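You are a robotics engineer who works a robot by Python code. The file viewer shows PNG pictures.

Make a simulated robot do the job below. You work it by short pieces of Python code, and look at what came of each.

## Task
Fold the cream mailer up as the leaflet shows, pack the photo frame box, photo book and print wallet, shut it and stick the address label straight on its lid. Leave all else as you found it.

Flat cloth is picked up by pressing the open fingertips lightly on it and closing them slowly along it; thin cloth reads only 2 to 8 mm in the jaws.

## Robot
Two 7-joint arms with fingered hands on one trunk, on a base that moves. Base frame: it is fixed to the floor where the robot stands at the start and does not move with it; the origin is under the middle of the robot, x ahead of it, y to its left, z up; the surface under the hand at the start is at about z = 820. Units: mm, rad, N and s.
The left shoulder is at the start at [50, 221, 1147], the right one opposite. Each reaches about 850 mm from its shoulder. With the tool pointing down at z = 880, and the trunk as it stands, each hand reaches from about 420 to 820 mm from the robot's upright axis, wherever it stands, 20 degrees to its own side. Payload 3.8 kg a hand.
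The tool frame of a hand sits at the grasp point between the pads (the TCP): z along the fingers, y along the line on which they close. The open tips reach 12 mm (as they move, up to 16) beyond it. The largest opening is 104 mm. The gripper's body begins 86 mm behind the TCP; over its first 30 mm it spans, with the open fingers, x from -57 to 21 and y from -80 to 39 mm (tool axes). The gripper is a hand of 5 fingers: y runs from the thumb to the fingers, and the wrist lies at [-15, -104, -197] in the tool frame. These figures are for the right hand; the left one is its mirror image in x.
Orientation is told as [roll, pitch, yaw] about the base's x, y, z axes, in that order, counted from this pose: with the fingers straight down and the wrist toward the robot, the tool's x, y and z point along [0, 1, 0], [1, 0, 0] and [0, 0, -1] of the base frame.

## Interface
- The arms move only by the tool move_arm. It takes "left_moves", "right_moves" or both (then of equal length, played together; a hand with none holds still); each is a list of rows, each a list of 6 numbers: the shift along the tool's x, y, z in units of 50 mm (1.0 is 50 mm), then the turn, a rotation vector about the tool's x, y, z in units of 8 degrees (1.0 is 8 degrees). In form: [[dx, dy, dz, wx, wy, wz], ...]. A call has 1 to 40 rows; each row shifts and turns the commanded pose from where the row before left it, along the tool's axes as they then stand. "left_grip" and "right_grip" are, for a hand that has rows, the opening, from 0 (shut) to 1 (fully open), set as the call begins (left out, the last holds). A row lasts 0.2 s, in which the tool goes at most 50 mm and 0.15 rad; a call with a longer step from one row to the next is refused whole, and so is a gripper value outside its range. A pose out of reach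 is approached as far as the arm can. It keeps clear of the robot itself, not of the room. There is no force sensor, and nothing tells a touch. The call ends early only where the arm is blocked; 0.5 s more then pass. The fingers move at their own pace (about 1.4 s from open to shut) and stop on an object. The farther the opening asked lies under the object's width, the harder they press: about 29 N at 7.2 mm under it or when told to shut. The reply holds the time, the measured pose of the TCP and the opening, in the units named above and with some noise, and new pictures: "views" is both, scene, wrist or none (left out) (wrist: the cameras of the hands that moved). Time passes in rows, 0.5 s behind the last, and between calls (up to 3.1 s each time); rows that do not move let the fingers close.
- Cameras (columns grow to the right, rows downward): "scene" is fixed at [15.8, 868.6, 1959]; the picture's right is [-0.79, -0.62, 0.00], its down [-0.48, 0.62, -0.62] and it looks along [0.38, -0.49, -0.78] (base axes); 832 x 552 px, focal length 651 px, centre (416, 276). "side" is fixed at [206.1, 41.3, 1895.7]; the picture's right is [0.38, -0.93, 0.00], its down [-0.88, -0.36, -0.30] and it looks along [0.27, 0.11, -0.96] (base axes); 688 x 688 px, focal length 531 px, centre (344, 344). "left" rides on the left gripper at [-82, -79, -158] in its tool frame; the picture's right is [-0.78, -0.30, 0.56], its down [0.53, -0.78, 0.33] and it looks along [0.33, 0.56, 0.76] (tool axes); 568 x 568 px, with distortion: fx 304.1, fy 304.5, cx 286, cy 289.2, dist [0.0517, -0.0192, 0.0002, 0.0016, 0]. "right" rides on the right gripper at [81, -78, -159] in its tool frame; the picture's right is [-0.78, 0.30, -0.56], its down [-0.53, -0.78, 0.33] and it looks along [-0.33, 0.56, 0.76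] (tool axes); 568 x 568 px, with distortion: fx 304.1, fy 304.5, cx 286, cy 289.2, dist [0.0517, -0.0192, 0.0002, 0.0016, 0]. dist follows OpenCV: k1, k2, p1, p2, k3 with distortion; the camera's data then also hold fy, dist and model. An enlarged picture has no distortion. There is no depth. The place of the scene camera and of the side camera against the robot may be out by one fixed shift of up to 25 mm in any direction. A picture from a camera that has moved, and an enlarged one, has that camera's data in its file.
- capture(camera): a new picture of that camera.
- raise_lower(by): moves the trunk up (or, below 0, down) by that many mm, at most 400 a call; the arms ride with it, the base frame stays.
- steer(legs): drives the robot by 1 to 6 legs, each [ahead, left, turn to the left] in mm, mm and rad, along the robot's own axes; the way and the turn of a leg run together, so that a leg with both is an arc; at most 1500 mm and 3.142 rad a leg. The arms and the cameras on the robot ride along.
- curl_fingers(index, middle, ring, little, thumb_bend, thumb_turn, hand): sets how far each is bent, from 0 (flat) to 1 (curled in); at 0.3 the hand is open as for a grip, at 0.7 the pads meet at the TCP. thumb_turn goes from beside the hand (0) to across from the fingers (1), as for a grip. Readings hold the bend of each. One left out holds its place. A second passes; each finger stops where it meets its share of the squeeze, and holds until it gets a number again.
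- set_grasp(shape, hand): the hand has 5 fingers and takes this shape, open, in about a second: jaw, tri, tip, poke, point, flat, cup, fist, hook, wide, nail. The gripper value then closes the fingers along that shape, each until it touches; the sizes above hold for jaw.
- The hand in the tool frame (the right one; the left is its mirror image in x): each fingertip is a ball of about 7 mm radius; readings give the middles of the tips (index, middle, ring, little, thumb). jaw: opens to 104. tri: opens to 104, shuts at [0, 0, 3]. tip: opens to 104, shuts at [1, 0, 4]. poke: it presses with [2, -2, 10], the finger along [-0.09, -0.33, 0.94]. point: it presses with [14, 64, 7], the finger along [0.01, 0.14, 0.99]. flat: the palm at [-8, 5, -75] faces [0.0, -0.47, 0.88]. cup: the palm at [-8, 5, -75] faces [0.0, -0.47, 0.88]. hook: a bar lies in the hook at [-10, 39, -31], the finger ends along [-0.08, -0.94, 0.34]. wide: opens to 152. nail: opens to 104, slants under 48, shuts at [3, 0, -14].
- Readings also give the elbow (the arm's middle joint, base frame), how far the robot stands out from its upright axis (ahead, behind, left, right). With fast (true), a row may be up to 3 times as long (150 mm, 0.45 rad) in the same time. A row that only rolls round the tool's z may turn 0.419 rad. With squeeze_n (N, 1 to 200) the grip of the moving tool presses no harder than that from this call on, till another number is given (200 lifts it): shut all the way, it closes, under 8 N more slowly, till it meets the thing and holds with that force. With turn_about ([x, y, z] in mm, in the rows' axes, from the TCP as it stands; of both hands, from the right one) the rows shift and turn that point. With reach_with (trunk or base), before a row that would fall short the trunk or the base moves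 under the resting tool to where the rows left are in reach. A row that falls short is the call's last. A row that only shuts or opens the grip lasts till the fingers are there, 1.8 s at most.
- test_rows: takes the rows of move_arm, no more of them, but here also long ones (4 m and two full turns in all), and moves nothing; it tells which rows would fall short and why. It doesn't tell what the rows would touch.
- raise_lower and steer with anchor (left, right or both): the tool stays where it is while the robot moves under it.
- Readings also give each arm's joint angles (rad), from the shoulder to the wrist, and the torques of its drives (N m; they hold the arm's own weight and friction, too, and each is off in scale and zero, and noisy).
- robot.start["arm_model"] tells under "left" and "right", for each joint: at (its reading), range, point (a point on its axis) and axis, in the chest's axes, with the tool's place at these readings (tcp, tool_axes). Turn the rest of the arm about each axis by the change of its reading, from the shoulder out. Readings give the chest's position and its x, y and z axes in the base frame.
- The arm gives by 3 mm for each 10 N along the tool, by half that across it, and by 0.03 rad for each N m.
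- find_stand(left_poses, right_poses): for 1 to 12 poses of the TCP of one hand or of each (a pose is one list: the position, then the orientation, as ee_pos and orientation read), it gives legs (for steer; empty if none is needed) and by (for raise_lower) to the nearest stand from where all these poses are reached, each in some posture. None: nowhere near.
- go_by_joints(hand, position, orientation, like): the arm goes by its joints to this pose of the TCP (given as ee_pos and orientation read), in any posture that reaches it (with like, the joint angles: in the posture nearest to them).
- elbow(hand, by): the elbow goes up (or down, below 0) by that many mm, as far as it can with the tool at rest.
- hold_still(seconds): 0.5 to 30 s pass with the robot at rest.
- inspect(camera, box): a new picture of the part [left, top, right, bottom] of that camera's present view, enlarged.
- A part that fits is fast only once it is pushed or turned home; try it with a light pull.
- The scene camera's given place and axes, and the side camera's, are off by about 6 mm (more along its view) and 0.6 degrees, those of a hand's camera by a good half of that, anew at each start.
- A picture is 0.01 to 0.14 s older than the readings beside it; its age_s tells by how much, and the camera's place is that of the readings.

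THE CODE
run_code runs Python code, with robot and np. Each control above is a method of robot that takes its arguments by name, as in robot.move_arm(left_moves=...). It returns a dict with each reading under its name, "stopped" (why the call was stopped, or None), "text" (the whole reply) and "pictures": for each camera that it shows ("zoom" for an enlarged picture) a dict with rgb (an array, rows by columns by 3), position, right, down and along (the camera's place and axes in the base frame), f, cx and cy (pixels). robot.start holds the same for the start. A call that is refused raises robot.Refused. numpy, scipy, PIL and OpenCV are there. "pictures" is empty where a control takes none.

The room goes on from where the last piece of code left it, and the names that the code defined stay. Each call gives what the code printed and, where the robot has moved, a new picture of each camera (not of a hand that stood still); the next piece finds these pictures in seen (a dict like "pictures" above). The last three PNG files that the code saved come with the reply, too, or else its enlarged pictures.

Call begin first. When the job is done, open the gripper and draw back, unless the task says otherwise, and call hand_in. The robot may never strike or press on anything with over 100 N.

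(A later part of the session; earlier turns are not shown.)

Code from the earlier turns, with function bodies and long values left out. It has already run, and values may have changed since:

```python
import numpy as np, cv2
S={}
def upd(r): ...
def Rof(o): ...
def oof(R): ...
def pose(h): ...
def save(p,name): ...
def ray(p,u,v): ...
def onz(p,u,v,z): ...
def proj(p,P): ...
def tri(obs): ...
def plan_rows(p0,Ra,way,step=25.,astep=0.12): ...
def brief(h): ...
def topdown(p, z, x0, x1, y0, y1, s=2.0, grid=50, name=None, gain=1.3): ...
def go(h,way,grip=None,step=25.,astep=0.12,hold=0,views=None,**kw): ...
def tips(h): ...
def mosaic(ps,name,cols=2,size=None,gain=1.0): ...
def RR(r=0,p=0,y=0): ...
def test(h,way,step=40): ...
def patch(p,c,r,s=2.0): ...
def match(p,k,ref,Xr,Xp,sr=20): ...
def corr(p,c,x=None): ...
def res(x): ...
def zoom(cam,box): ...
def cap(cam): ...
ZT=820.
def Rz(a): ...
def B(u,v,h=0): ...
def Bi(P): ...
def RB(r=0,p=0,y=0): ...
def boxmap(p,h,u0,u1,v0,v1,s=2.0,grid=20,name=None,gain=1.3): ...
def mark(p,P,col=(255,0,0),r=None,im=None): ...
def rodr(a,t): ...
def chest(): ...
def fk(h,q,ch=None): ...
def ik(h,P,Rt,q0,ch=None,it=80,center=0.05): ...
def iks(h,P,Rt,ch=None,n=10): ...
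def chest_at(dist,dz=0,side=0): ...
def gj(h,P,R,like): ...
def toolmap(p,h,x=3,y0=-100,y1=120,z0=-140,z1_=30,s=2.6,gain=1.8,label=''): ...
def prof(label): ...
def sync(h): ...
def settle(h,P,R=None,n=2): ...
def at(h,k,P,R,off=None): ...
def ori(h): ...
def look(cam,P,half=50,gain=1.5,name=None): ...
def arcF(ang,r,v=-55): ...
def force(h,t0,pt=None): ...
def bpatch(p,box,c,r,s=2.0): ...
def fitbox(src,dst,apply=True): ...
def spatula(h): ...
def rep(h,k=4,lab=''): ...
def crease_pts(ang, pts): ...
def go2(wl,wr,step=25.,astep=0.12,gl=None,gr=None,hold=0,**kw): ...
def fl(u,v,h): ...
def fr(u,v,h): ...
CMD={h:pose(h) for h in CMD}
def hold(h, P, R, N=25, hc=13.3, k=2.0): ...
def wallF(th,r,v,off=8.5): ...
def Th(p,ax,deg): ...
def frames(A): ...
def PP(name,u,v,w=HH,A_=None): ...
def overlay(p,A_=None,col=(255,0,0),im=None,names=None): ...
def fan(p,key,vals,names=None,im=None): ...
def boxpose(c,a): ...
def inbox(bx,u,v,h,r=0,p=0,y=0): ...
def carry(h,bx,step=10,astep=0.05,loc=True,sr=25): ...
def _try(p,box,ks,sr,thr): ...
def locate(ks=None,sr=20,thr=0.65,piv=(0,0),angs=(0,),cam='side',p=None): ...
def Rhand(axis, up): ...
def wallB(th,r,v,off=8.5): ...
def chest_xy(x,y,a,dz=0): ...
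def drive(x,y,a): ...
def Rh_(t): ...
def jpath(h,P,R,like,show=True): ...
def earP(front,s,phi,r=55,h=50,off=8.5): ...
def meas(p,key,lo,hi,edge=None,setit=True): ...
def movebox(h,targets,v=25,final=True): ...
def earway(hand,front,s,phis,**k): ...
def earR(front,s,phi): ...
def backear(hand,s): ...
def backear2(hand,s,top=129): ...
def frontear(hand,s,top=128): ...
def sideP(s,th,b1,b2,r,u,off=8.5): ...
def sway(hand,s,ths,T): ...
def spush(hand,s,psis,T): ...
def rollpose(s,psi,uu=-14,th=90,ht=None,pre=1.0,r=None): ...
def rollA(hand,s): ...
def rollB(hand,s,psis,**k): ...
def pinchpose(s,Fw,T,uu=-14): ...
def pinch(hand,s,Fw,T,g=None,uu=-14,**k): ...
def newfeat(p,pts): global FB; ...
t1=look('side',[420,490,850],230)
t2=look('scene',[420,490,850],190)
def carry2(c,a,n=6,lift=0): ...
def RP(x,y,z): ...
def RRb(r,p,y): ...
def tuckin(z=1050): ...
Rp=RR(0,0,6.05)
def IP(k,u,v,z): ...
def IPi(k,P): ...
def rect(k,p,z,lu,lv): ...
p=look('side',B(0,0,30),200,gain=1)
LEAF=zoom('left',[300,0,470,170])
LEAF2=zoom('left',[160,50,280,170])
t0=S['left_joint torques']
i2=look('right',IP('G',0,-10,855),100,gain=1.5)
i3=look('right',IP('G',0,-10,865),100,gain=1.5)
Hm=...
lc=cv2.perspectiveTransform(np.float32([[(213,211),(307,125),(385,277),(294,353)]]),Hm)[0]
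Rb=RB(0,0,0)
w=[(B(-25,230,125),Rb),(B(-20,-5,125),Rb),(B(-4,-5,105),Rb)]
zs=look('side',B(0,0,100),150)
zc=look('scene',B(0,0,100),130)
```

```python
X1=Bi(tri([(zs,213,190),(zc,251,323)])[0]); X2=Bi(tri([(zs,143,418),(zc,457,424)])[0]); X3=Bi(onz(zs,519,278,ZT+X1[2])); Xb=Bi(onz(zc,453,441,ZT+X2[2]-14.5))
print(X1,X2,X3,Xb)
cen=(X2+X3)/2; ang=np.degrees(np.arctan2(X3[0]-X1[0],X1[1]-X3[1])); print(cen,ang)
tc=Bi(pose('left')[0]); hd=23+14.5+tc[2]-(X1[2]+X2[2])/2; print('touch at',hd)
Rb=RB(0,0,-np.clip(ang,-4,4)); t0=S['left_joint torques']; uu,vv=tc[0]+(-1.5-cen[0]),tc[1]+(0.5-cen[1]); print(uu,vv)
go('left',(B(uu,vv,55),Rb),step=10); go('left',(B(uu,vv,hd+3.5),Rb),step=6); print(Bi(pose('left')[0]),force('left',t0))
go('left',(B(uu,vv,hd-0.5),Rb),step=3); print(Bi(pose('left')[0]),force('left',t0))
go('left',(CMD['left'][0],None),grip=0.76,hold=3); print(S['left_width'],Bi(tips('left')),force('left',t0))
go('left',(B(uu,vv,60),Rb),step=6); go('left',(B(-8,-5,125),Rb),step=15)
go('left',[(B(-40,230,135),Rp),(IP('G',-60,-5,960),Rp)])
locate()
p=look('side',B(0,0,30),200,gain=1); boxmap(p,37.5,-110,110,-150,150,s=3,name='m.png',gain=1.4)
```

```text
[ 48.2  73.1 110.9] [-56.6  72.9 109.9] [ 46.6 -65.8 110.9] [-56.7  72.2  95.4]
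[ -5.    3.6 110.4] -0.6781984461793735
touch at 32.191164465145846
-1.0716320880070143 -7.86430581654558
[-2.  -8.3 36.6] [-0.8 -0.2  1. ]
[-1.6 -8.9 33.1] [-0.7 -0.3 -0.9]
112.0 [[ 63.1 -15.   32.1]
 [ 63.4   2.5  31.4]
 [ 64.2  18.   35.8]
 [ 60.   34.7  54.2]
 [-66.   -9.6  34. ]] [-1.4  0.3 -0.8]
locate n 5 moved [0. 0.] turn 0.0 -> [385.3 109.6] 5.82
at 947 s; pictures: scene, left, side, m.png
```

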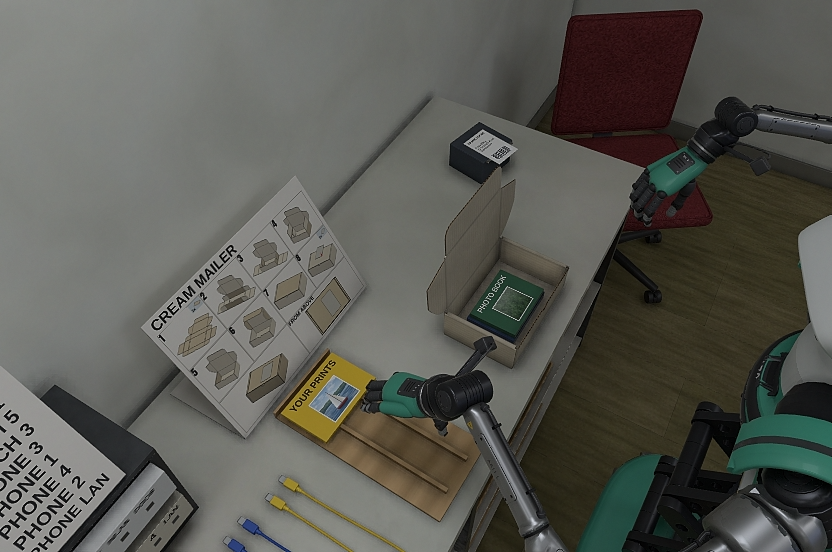

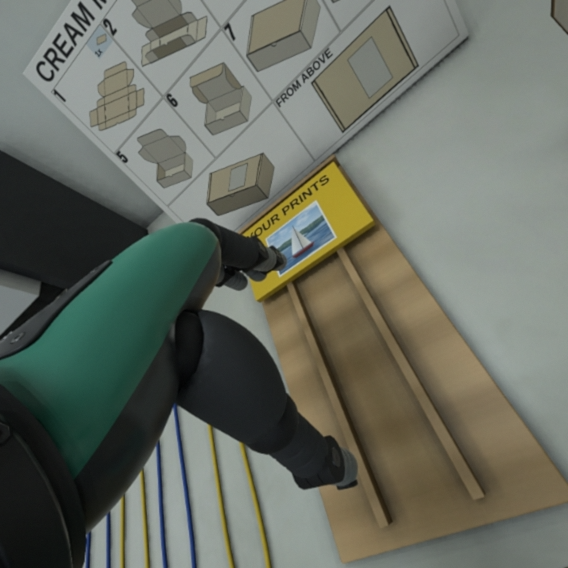

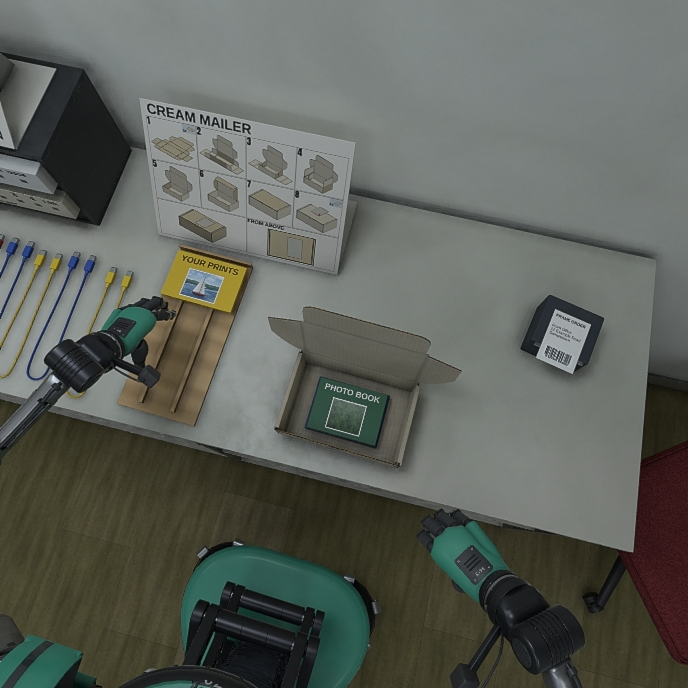

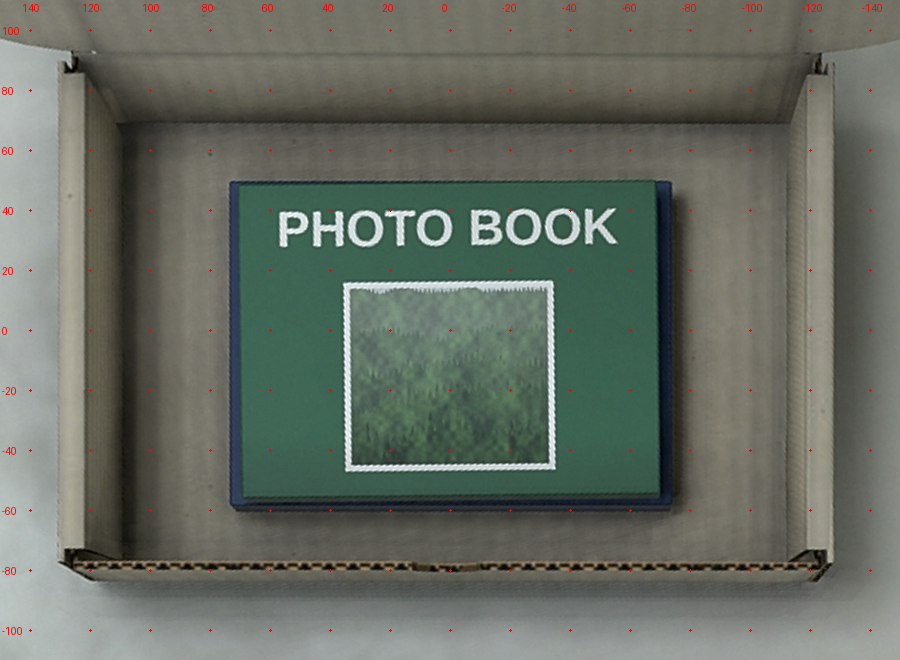

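```python
a1=look('side',IP('Y',55,-60,845),45); a2=look('scene',IP('Y',55,-60,845),40); a3=look('scene',IP('Y',55,70,845),40); a4=look('right',IP('Y',30,-70,845),70,gain=1.6)
mosaic([a1,a2,a4,a3],'a.png')
```

```text
at 947 s; pictures: a.png
```

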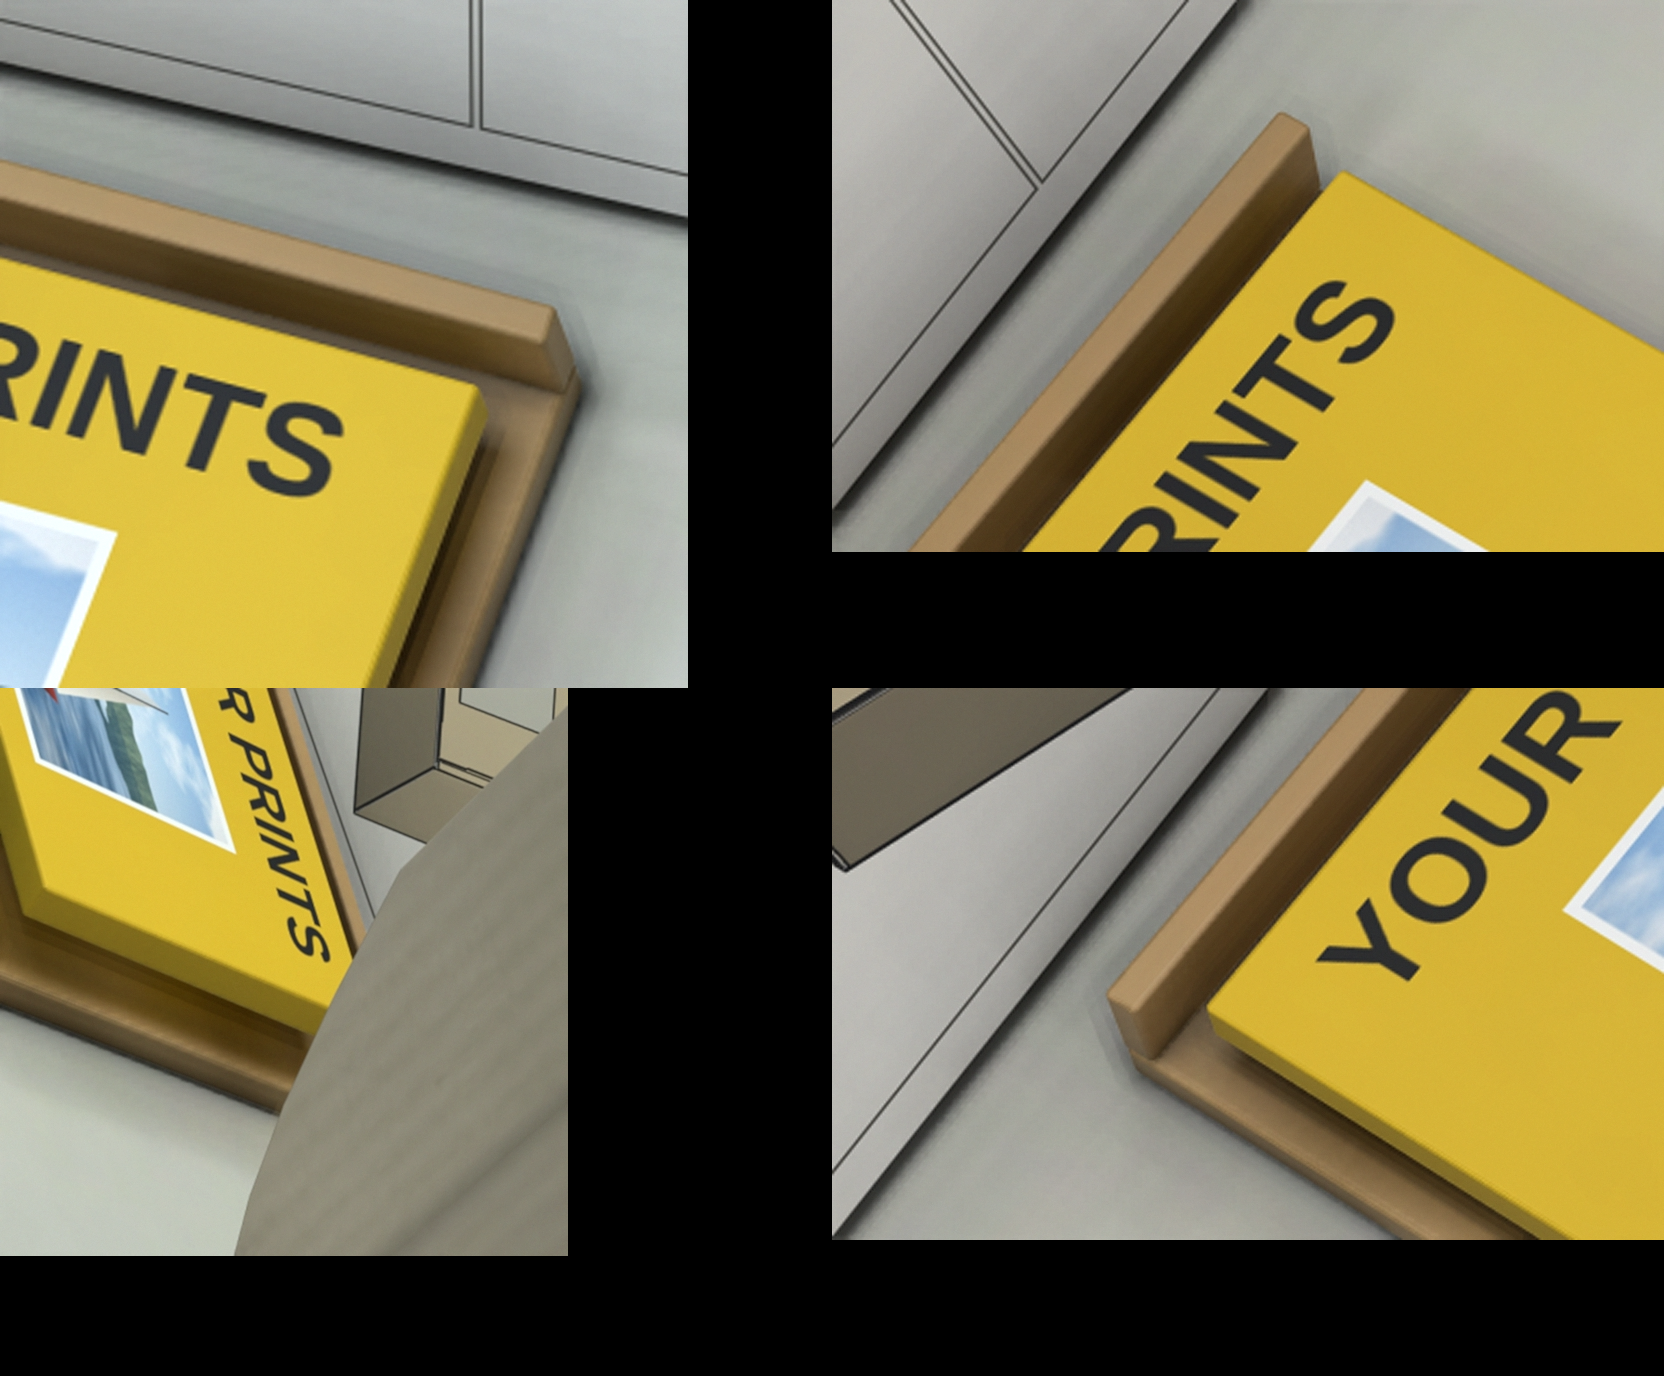

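```python
for nm,a,b in (('lip rear',(554,307),(451,111)),('lip front',(542,338),(477,128)),('wallet',(478,385),(510,170)),('leaf line',(471,126),(205,189))):
    X,r=tri([(a1,*a),(a2,*b)]); print(nm,IPi('Y',X),r)
X,r=tri([(a4,44,887-688),(t1,484,294),(t2,409,158)]); print('FR top',IPi('Y',X),r)
for zz in (834,836,838,840): print(zz,proj(a4,np.r_[X[:2],zz])[0]+[0,688])
for zz in (834,836,838,840): print(zz,proj(a3,IP('Y',54.2,79.7,zz))[0]+[832,688])
print(proj(a3,IP('Y',54.2,79.7,846))[0]+[832,688])
print(IPi('Y',onz(a1,0,62,820.5)),IPi('Y',onz(a3,0,1236-688,820.5)))
```

```text
lip rear [ 68.6 -85.5 844.1] [0.20007328777652994, 0.20007328777635883]
lip front [ 63.8 -85.3 843.8] [0.2546992488525875, 0.25469924885253586]
wallet [ 53.3 -80.3 847.6] [0.0726358566254071, 0.07263585662548835]
leaf line [ 97.4 -61.2 830.9] [0.06913652359278419, 0.06913652359293881]
FR top [-54.  -79.4 846.8] [1.3155617176679315, 0.6466540492757894, 1.5621012380480943]
834 [  5.  929.2]
836 [ 10.3 922.8]
838 [ 15.6 916.3]
840 [ 20.9 909.8]
834 [1218.8 1054.6]
836 [1216.6 1048.3]
838 [1214.3 1042.1]
840 [1212.1 1035.9]
[1205.3 1017.1]
[ 93.4   9.7 820.5] [ 89.9 128.1 820.5]
at 947 s; pictures: none, as the robot has not moved
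```

```python
go('right',(RP(370,-290,1050),None))
drive(-178,150,6.1)
ok=True
for P in (IP('Y',-3,-5,843),B(0,-5,35)):
    t=test('left',[(np.array(P)+[0,0,80],Rp),(np.array(P),Rp)]); print(t[:160])
go('left',(CMD['left'][0],None),grip=0.9,hold=3); go('left',[(IP('Y',-30,-5,920),Rp),(IP('Y',-5.5,-5,875),Rp)],grip=0.79,step=15); settle('left',IP('Y',-6,-5,860),Rp)
t0=S['left_joint torques']; print(IPi('Y',tips('left')))
zl=look('left',IP('Y',10,-40,850),80,gain=1.5)
mosaic([rect('Y',zl,847,54,79.7),look('scene',IP('Y',55,0,850),60),look('side',IP('Y',55,0,850),60)],'a.png')
```

```text
drive None [-178.6, 151.3, 0.115]
every row is in reach
left fingertips at the last pose, as now bent (base frame): [[592.0, 500.0, 843.0], [592.0, 517.0, 843.0], [592.0, 533.0, 848.0], [586.0, 
every row is in reach
left fingertips at the last pose, as now bent (base frame): [[448.0, 106.0, 854.0], [448.0, 123.0, 854.0], [448.0, 139.0, 858.0], [442.0, 
[[ 62.6 -12.6 863.5]
 [ 63.    4.5 862.1]
 [ 63.7  21.2 865.7]
 [ 59.4  36.7 885.6]
 [-71.2  -6.2 864.5]]
at 956 s; pictures: scene, right, left, side, a.png
```

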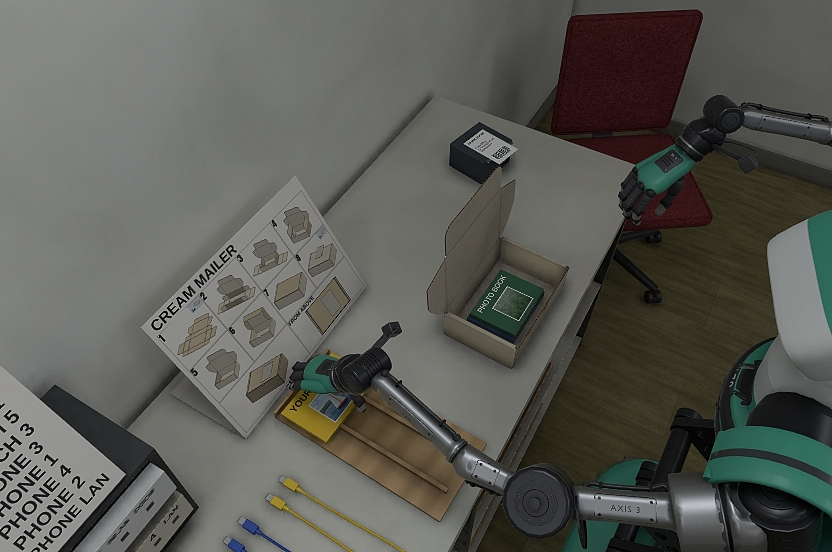

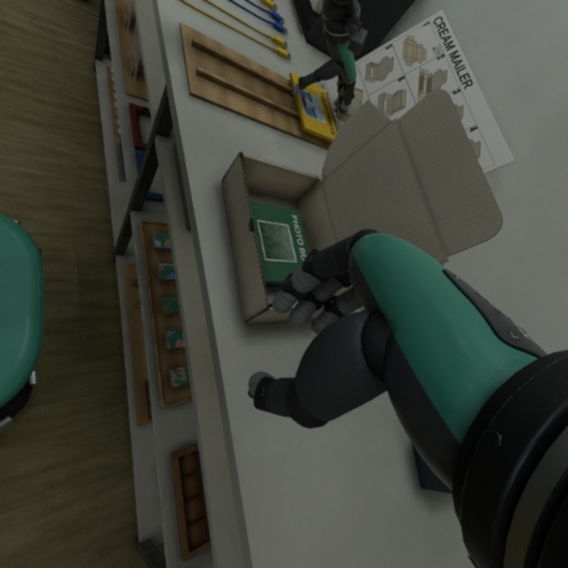

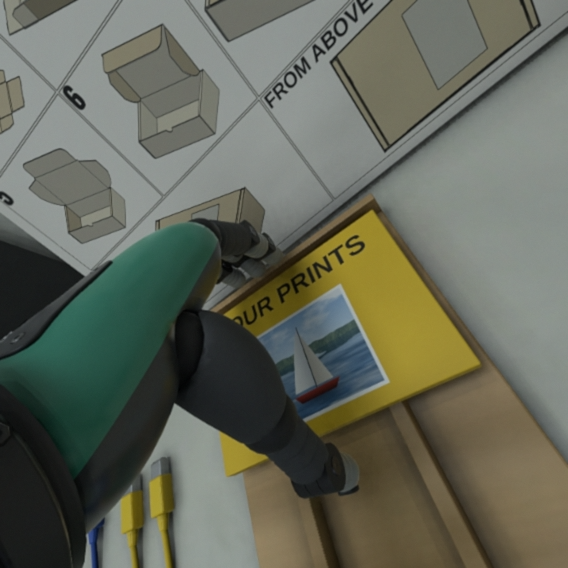

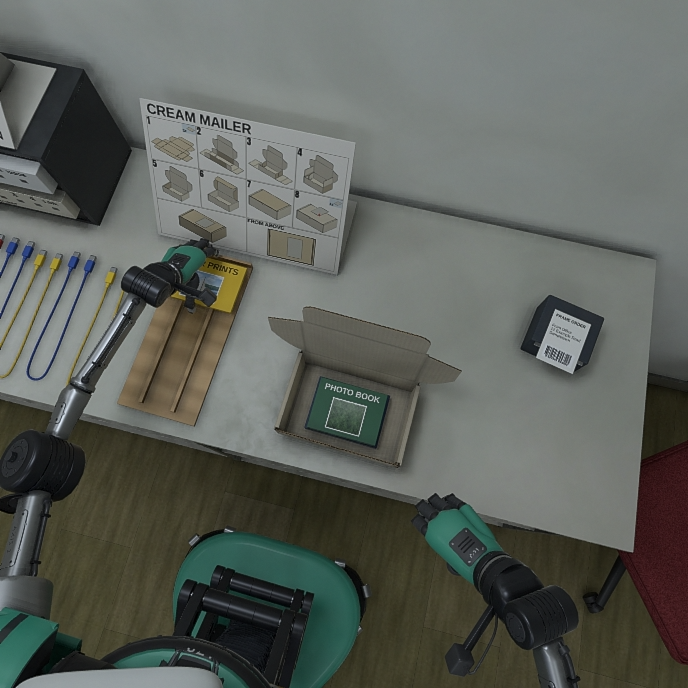

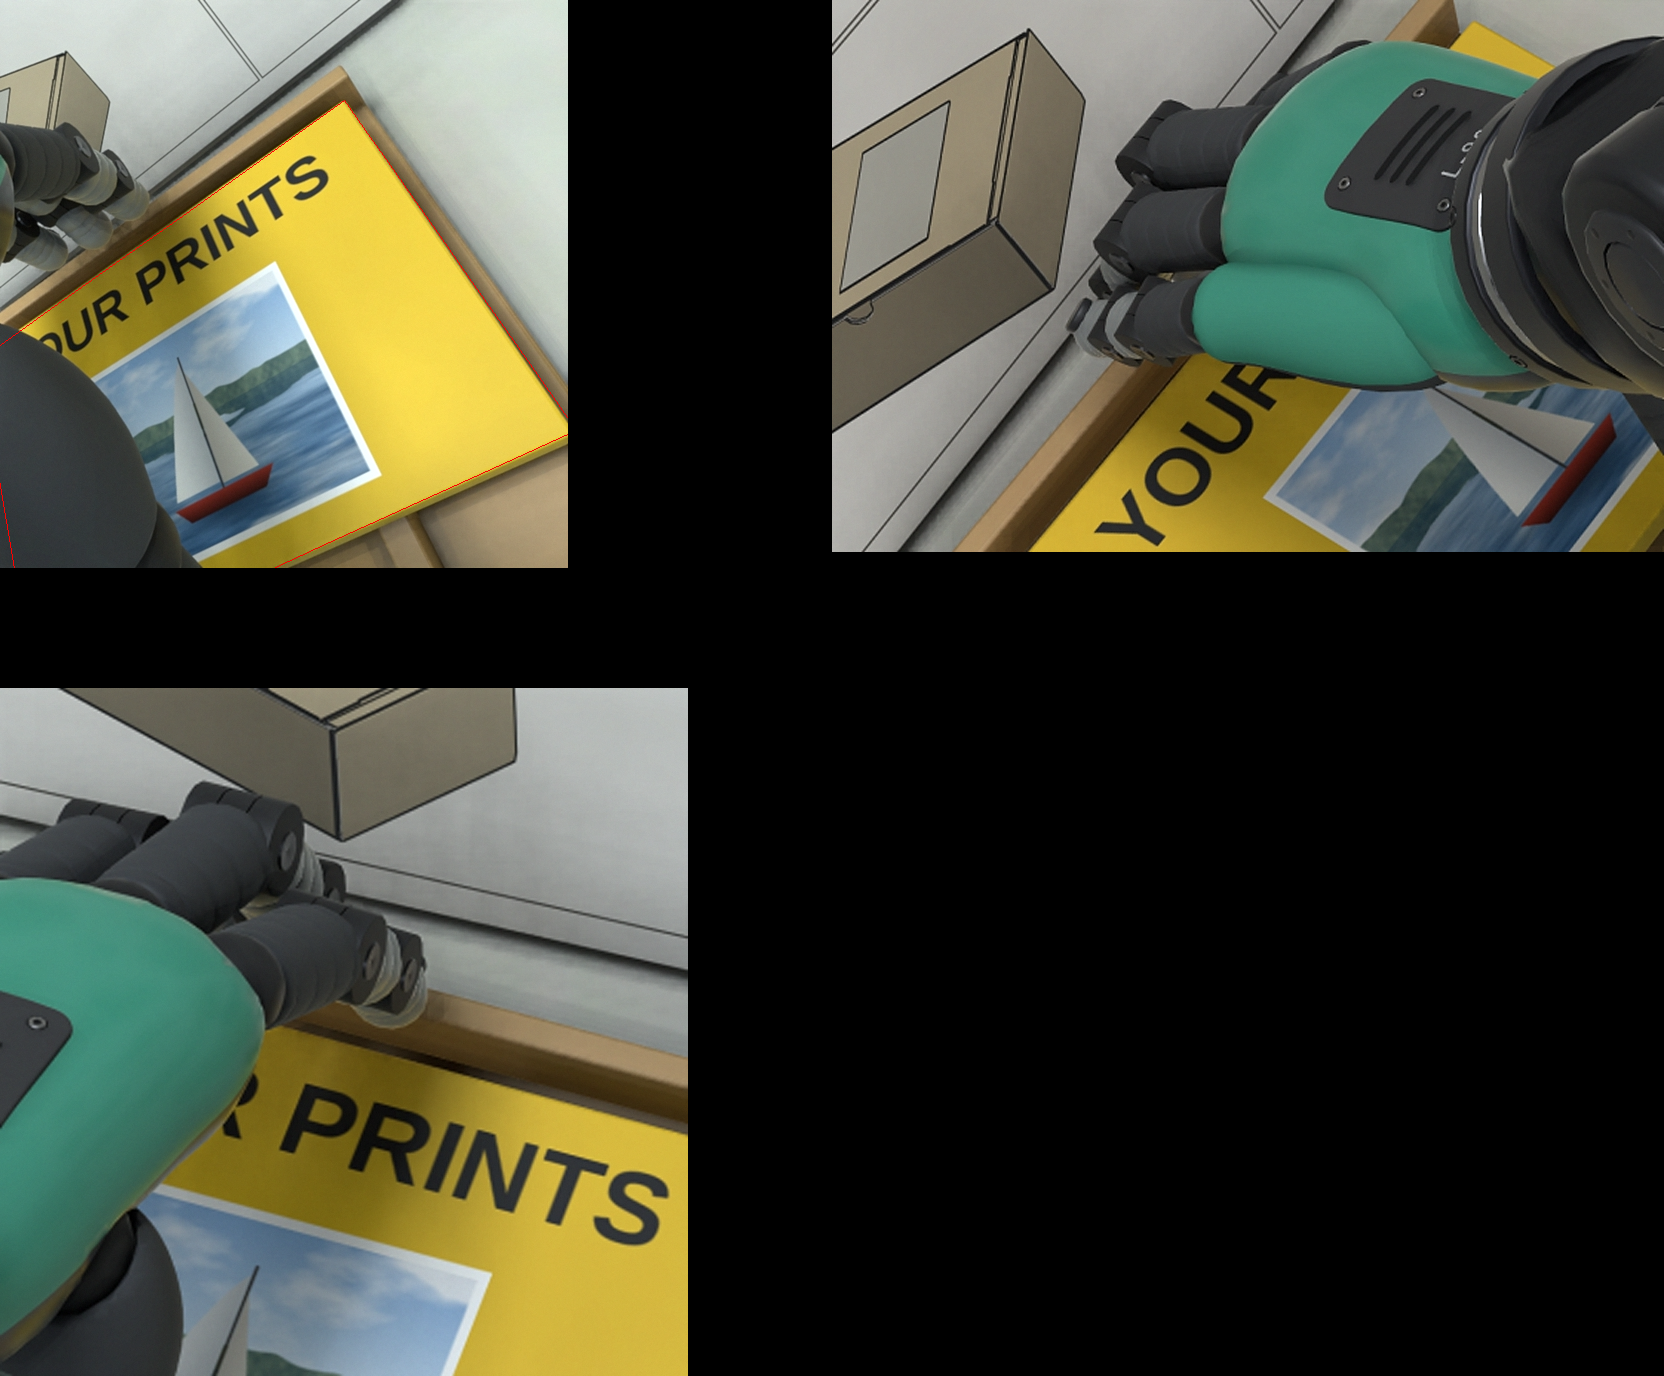

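```python
for u,z in ((61,852),(58.5,848.5),(55,846),(42,845.5)):
    go('left',(IP('Y',u-68.8,-5,z-2.8),Rp),step=3); print(u,z,IPi('Y',tips('left'))[[0,1,2,4]].round(1).tolist(),force('left',t0))
go('left',(IP('Y',-25,-5,844.5),Rp),step=3)
i1=cap('left')
go('left',(CMD['left'][0],None),grip=0.58,hold=3,squeeze_n=18); print(S['left_width'],IPi('Y',tips('left')),force('left',t0))
i2=look('right',IP('Y',-30,-10,850),100,gain=1.5)
go('left',(CMD['left'][0]+[0,0,15],None),step=4,hold=2); print(S['left_width'],IPi('Y',tips('left')),force('left',t0))
i3=look('right',IP('Y',-30,-10,860),100,gain=1.5)
mosaic([i1,i2,i3],'a.png',cols=3)
```

```text
61 852 [[58.3, -12.7, 851.3], [59.2, 4.6, 850.6], [59.4, 21.1, 853.4], [-75.5, -6.3, 853.4]] [-0.1 -0.3  0.2]
58.5 848.5 [[55.2, -9.8, 846.7], [55.4, 7.4, 845.2], [56.3, 24.0, 848.7], [-78.6, -3.3, 848.8]] [ 0.4  0.3 -1.1]
55 846 [[53.8, -12.1, 847.2], [54.0, 5.1, 845.7], [54.8, 21.7, 849.2], [-80.0, -6.0, 849.1]] [-0.4 -0.2 -0.3]
42 845.5 [[40.6, -10.3, 846.0], [41.4, 7.0, 844.8], [41.9, 23.7, 847.8], [-93.0, -3.6, 847.6]] [ 0.2  0.3 -1.3]
96.2 [[ 34.5 -11.2 843.8]
 [ 33.7   5.2 842.7]
 [ 33.   22.2 845.7]
 [ 30.   36.9 862.9]
 [-86.2  -5.7 844.4]] [ 0.9  0.4 -4.5]
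98.3 [[ 34.3 -11.1 855.6]
 [ 34.    5.6 856.5]
 [ 33.3  22.6 859.6]
 [ 30.4  37.3 876.7]
 [-84.8  -6.1 858. ]] [0.5 0.4 0.7]
at 965 s; pictures: scene, left, side, a.png
```

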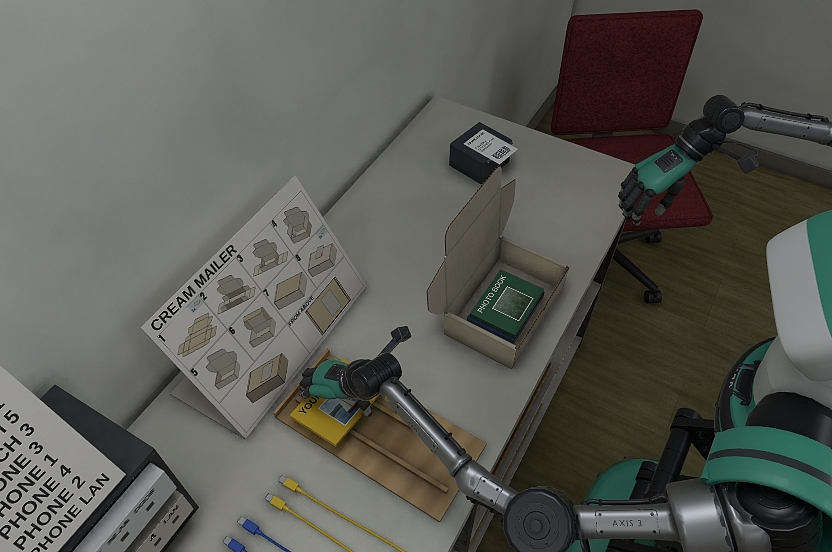

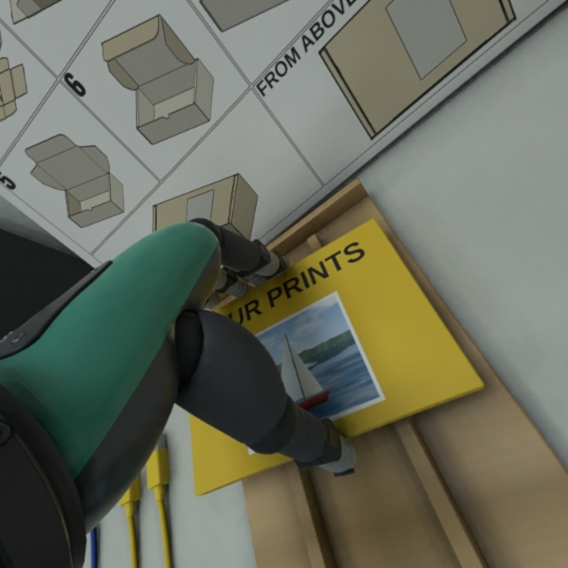

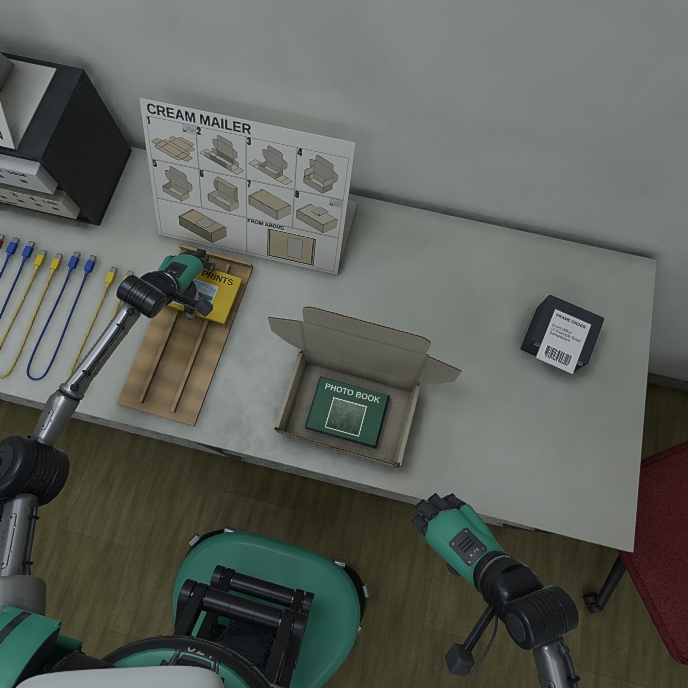

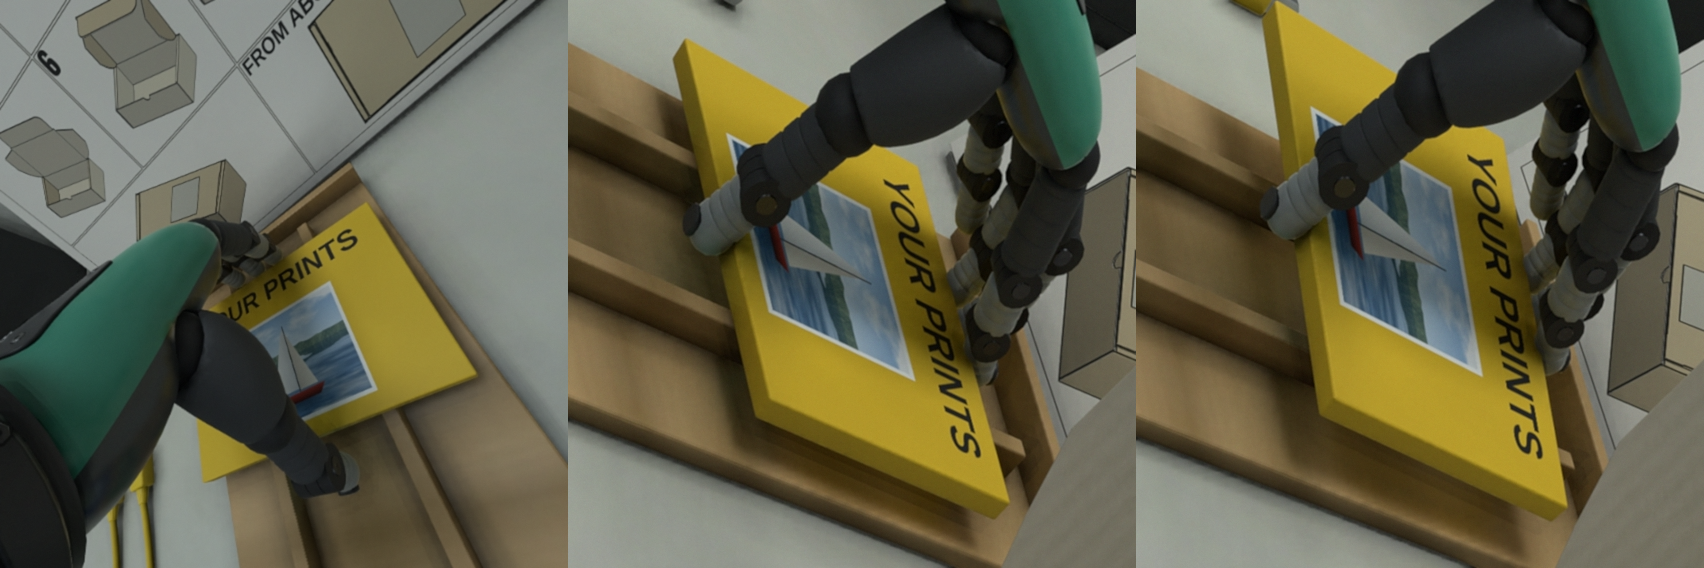

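```python
go('left',(IP('Y',-120,-5,868),Rp),step=12); print(S['left_width'],IPi('Y',tips('left')))
Rb=RB(0,0,0)
w=[(IP('Y',-140,-30,925),Rp),(B(-25,230,110),Rb),(B(-20,-5,110),Rb),(B(-4,-5,100),Rb)]
print(test('left',w)[:50])
go('left',w,step=14); settle('left',*w[-1])
zs=look('side',B(0,0,100),150); zc=look('scene',B(0,0,100),130); zl=cap('left')
mosaic([zs,zc],'a.png'); print(Bi(tips('left')),S['left_width'],Bi(pose('left')[0]))
```

```text
98.3 [[ -60.8  -13.6  865. ]
 [ -61.1    3.1  865.9]
 [ -60.8   19.6  868.6]
 [ -64.7   34.7  886.2]
 [-179.9   -8.6  867. ]]
every row is in reach
left fingertips at the last 
[[ 54.1  -9.1  98. ]
 [ 54.5   7.4  98.2]
 [ 55.4  23.  100.3]
 [ 51.   38.9 118.5]
 [-63.9  -3.9 100.3]] 97.6 [ -4.1  -3.2 100.9]
at 975 s; pictures: scene, left, side, a.png
```

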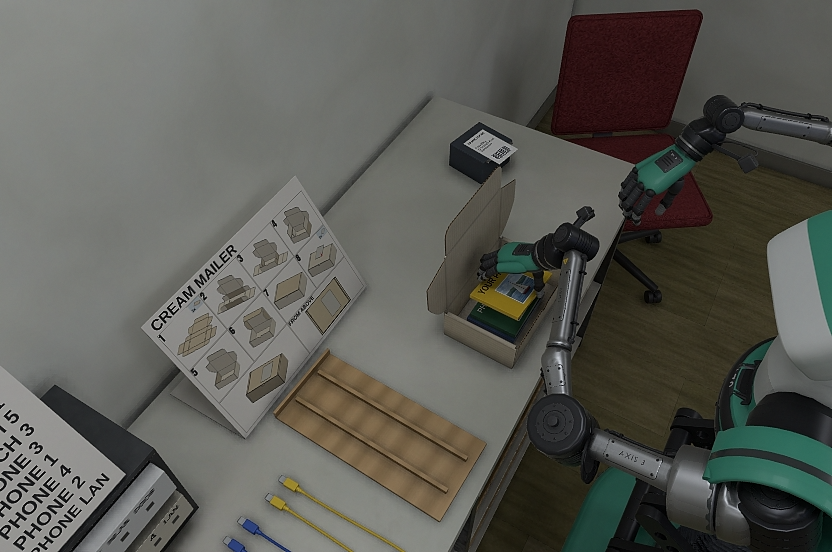

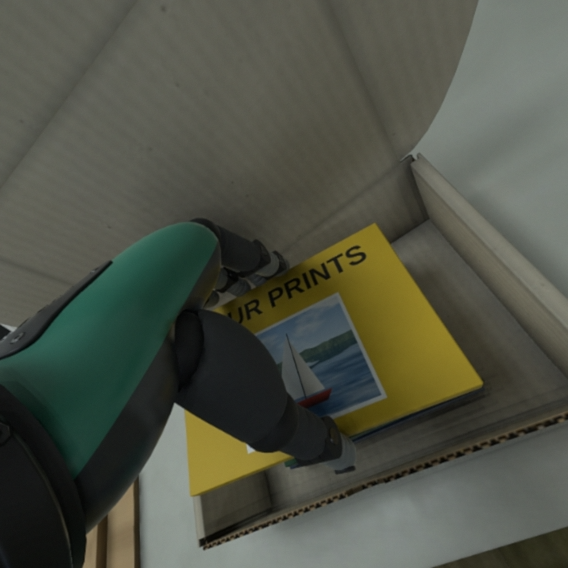

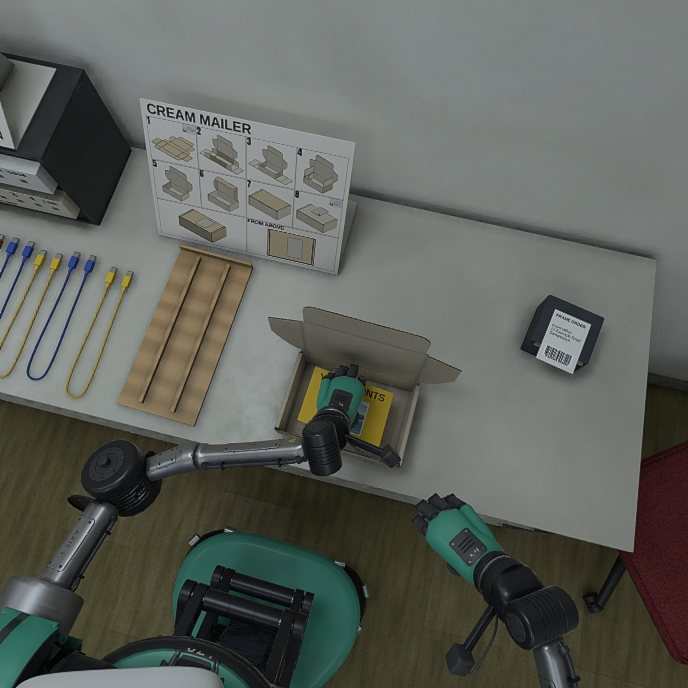

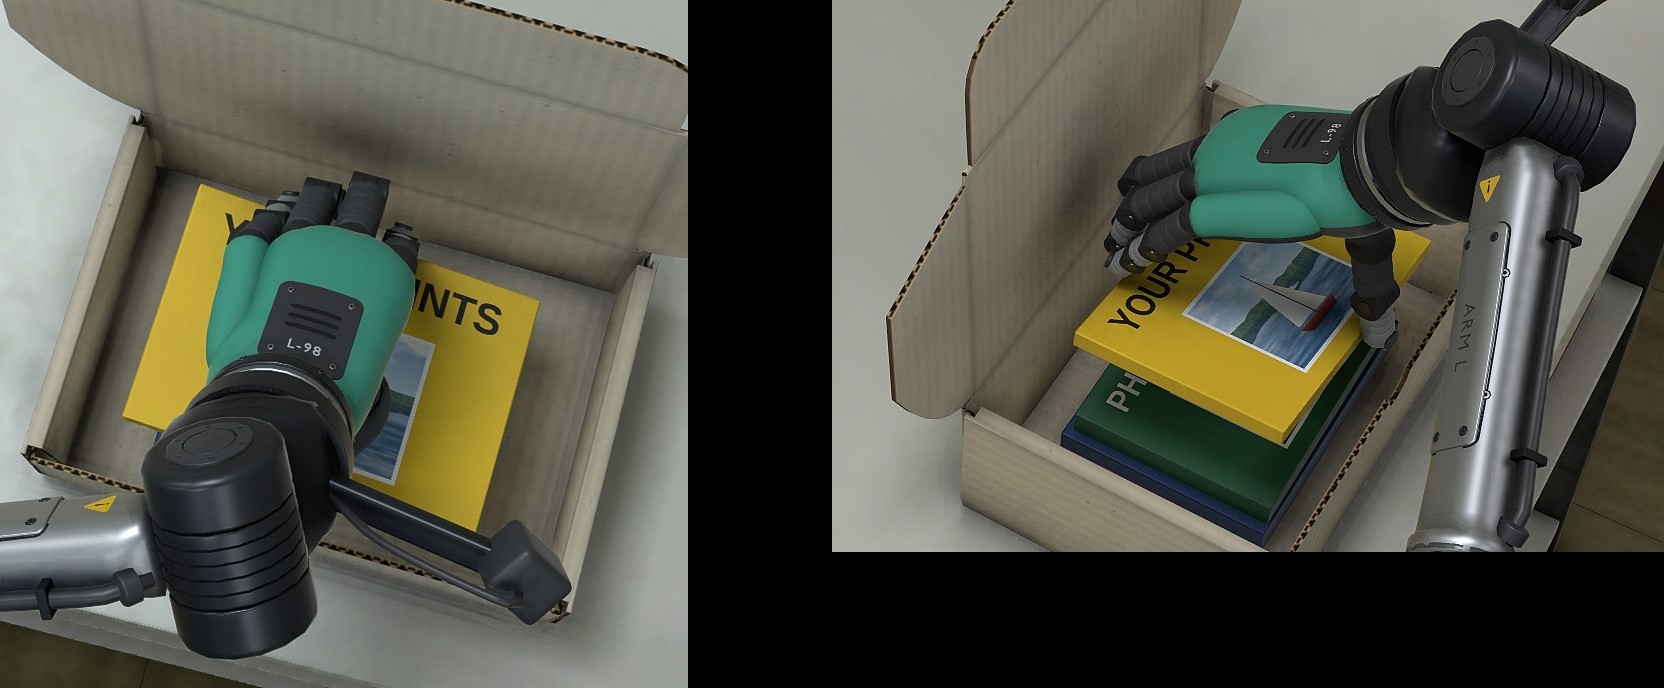

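```python
X1=Bi(tri([(zs,200,183),(zc,241,333)])[0]); X2=Bi(tri([(zs,122,416),(zc,457,432)])[0]); X3=Bi(tri([(zs,540,301),(zl,375,223)])[0])
print(X1,X2,X3)
cen=(X2+X3)/2; ang=np.degrees(np.arctan2(X3[0]-X1[0],X1[1]-X3[1])); print(cen,ang)
tc=Bi(pose('left')[0]); hd=37.5+9+tc[2]-cen[2]; print('touch at',hd)
assert abs(X1[2]-X3[2])<9 and abs(X1[2]-X2[2])<7
Rb=RB(0,0,-np.clip(ang,-4,4)); t0=S['left_joint torques']; uu,vv=tc[0]+(-2-cen[0]),tc[1]+(0.5-cen[1]); print(uu,vv)
go('left',(B(uu,vv,62),Rb),step=10); go('left',(B(uu,vv,hd+3.5),Rb),step=5); print(Bi(pose('left')[0]),force('left',t0))
go('left',(B(uu,vv,hd-0.5),Rb),step=3); print(Bi(pose('left')[0]),force('left',t0))
go('left',(CMD['left'][0],None),grip=0.78,hold=3,squeeze_n=200); print(S['left_width'],Bi(tips('left')),force('left',t0))
go('left',(B(uu,vv,70),Rb),step=6); go('left',(B(-8,-5,125),Rb),step=15)
go('left',[(B(-120,260,190),RB(0,0,-40))])
locate()
p=look('side',B(0,0,30),200,gain=1); boxmap(p,46.5,-110,110,-150,150,s=3,name='m.png',gain=1.4)
```

```text
[ 49.8  79.7 109.6] [-59.4  80.9 115.9] [ 45.4 -77.3  83.5]
[-7.   1.8 99.7] -1.6183763730587895
touch at 47.73587436233578
Traceback (most recent call last):
  File "code113", line 5, in <module>
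    assert abs(X1[2]-X3[2])<9 and abs(X1[2]-X2[2])<7
           ^^^^^^^^^^^^^^^^^^^^^^^^^^^^^^^^^^^^^^^^^
AssertionError
at 975 s; pictures: none, as the robot has not moved
```

```python
X4=tri([(zc,599,236),(zl,484,385)]); print(Bi(X4[0]),X4[1])
X=tri([(zs,122,416),(zc,457,432),(zl,191,494)]); print(Bi(X[0]),X[1])
zr=look('right',B(-10,0,100),120,gain=1.5); mosaic([zr,look('scene',B(0,0,100),100)],'a.png')
```

```text
[-62.6 -74.6  92.4] [1.0614274576148548, 1.061427457614827]
[-58.8  80.7 115.3] [0.5358780870278336, 1.3364141499745863, 0.9626449902196926]
at 975 s; pictures: a.png
```

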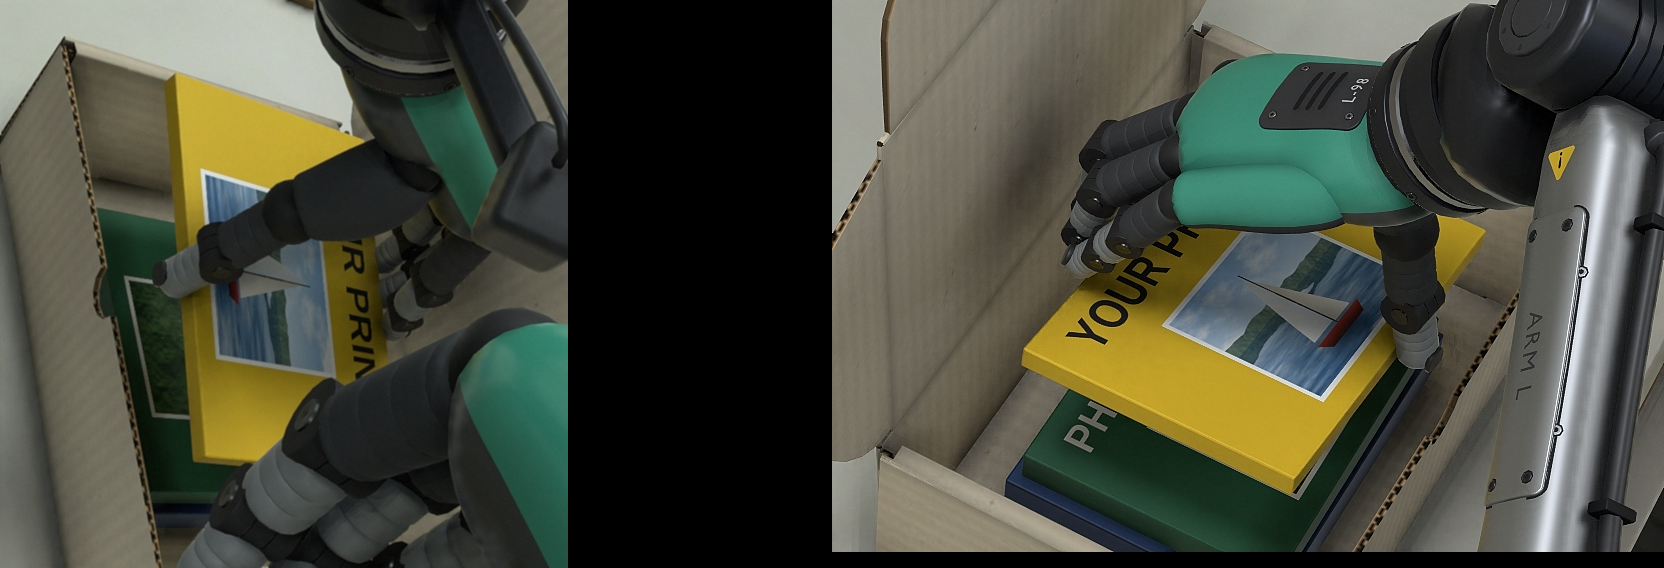

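```python
cen=np.array([-6.5,1.8,100.]); tc=Bi(pose('left')[0]); Q=RR(-8.7,-3.0,1.5)@RR(0,0,0).T
Rb=RB(-8.7,-3.0,1.5); off=Q@(tc-cen); print(off)
def WP(h): q=np.array([-3,0.5,h])+off; return B(*q)
print(test('left',[(WP(90),Rb),(WP(46),Rb)])[:60])
go('left',(WP(90),Rb),step=6,astep=0.04); go('left',(WP(62),Rb),step=8); t0=S['left_joint torques']
i1=look('scene',B(0,0,60),100)
go('left',(WP(50),Rb),step=4); print(Bi(pose('left')[0]),force('left',t0))
go('left',(WP(46),Rb),step=3); print(Bi(pose('left')[0]),force('left',t0))
go('left',(CMD['left'][0],None),grip=0.78,hold=3,squeeze_n=200); print(S['left_width'],Bi(tips('left')),force('left',t0))
go('left',(WP(70),Rb),step=6); go('left',(B(-8,-5,125),RB(0,0,0)),step=15)
go('left',[(B(-120,260,190),RB(0,0,-40))])
locate()
p=look('side',B(0,0,30),200,gain=1); mosaic([boxmap(p,46.5,-110,110,-150,150,s=3,gain=1.4),look('scene',B(0,0,60),130)],'m.png')
```

```text
[ 2.4 -4.8  1.8]
every row is in reach
left fingertips at the last pose, as n
[ 0.4 -4.6 52.3] [-0.7  0.9  0.7]
[ 1.3 -3.  48.1] [-1.4  1.6  0.5]
115.9 [[ 66.   -6.6  52.8]
 [ 67.2   9.3  49.6]
 [ 67.4  27.4  51.7]
 [ 62.3  45.1  67.5]
 [-66.1  -4.5  46.8]] [-1.1  0.6 -0.1]
locate n 4 moved [0. 0.] turn 0.0 -> [385.3 109.6] 5.82
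at 986 s; pictures: scene, left, side, m.png
```

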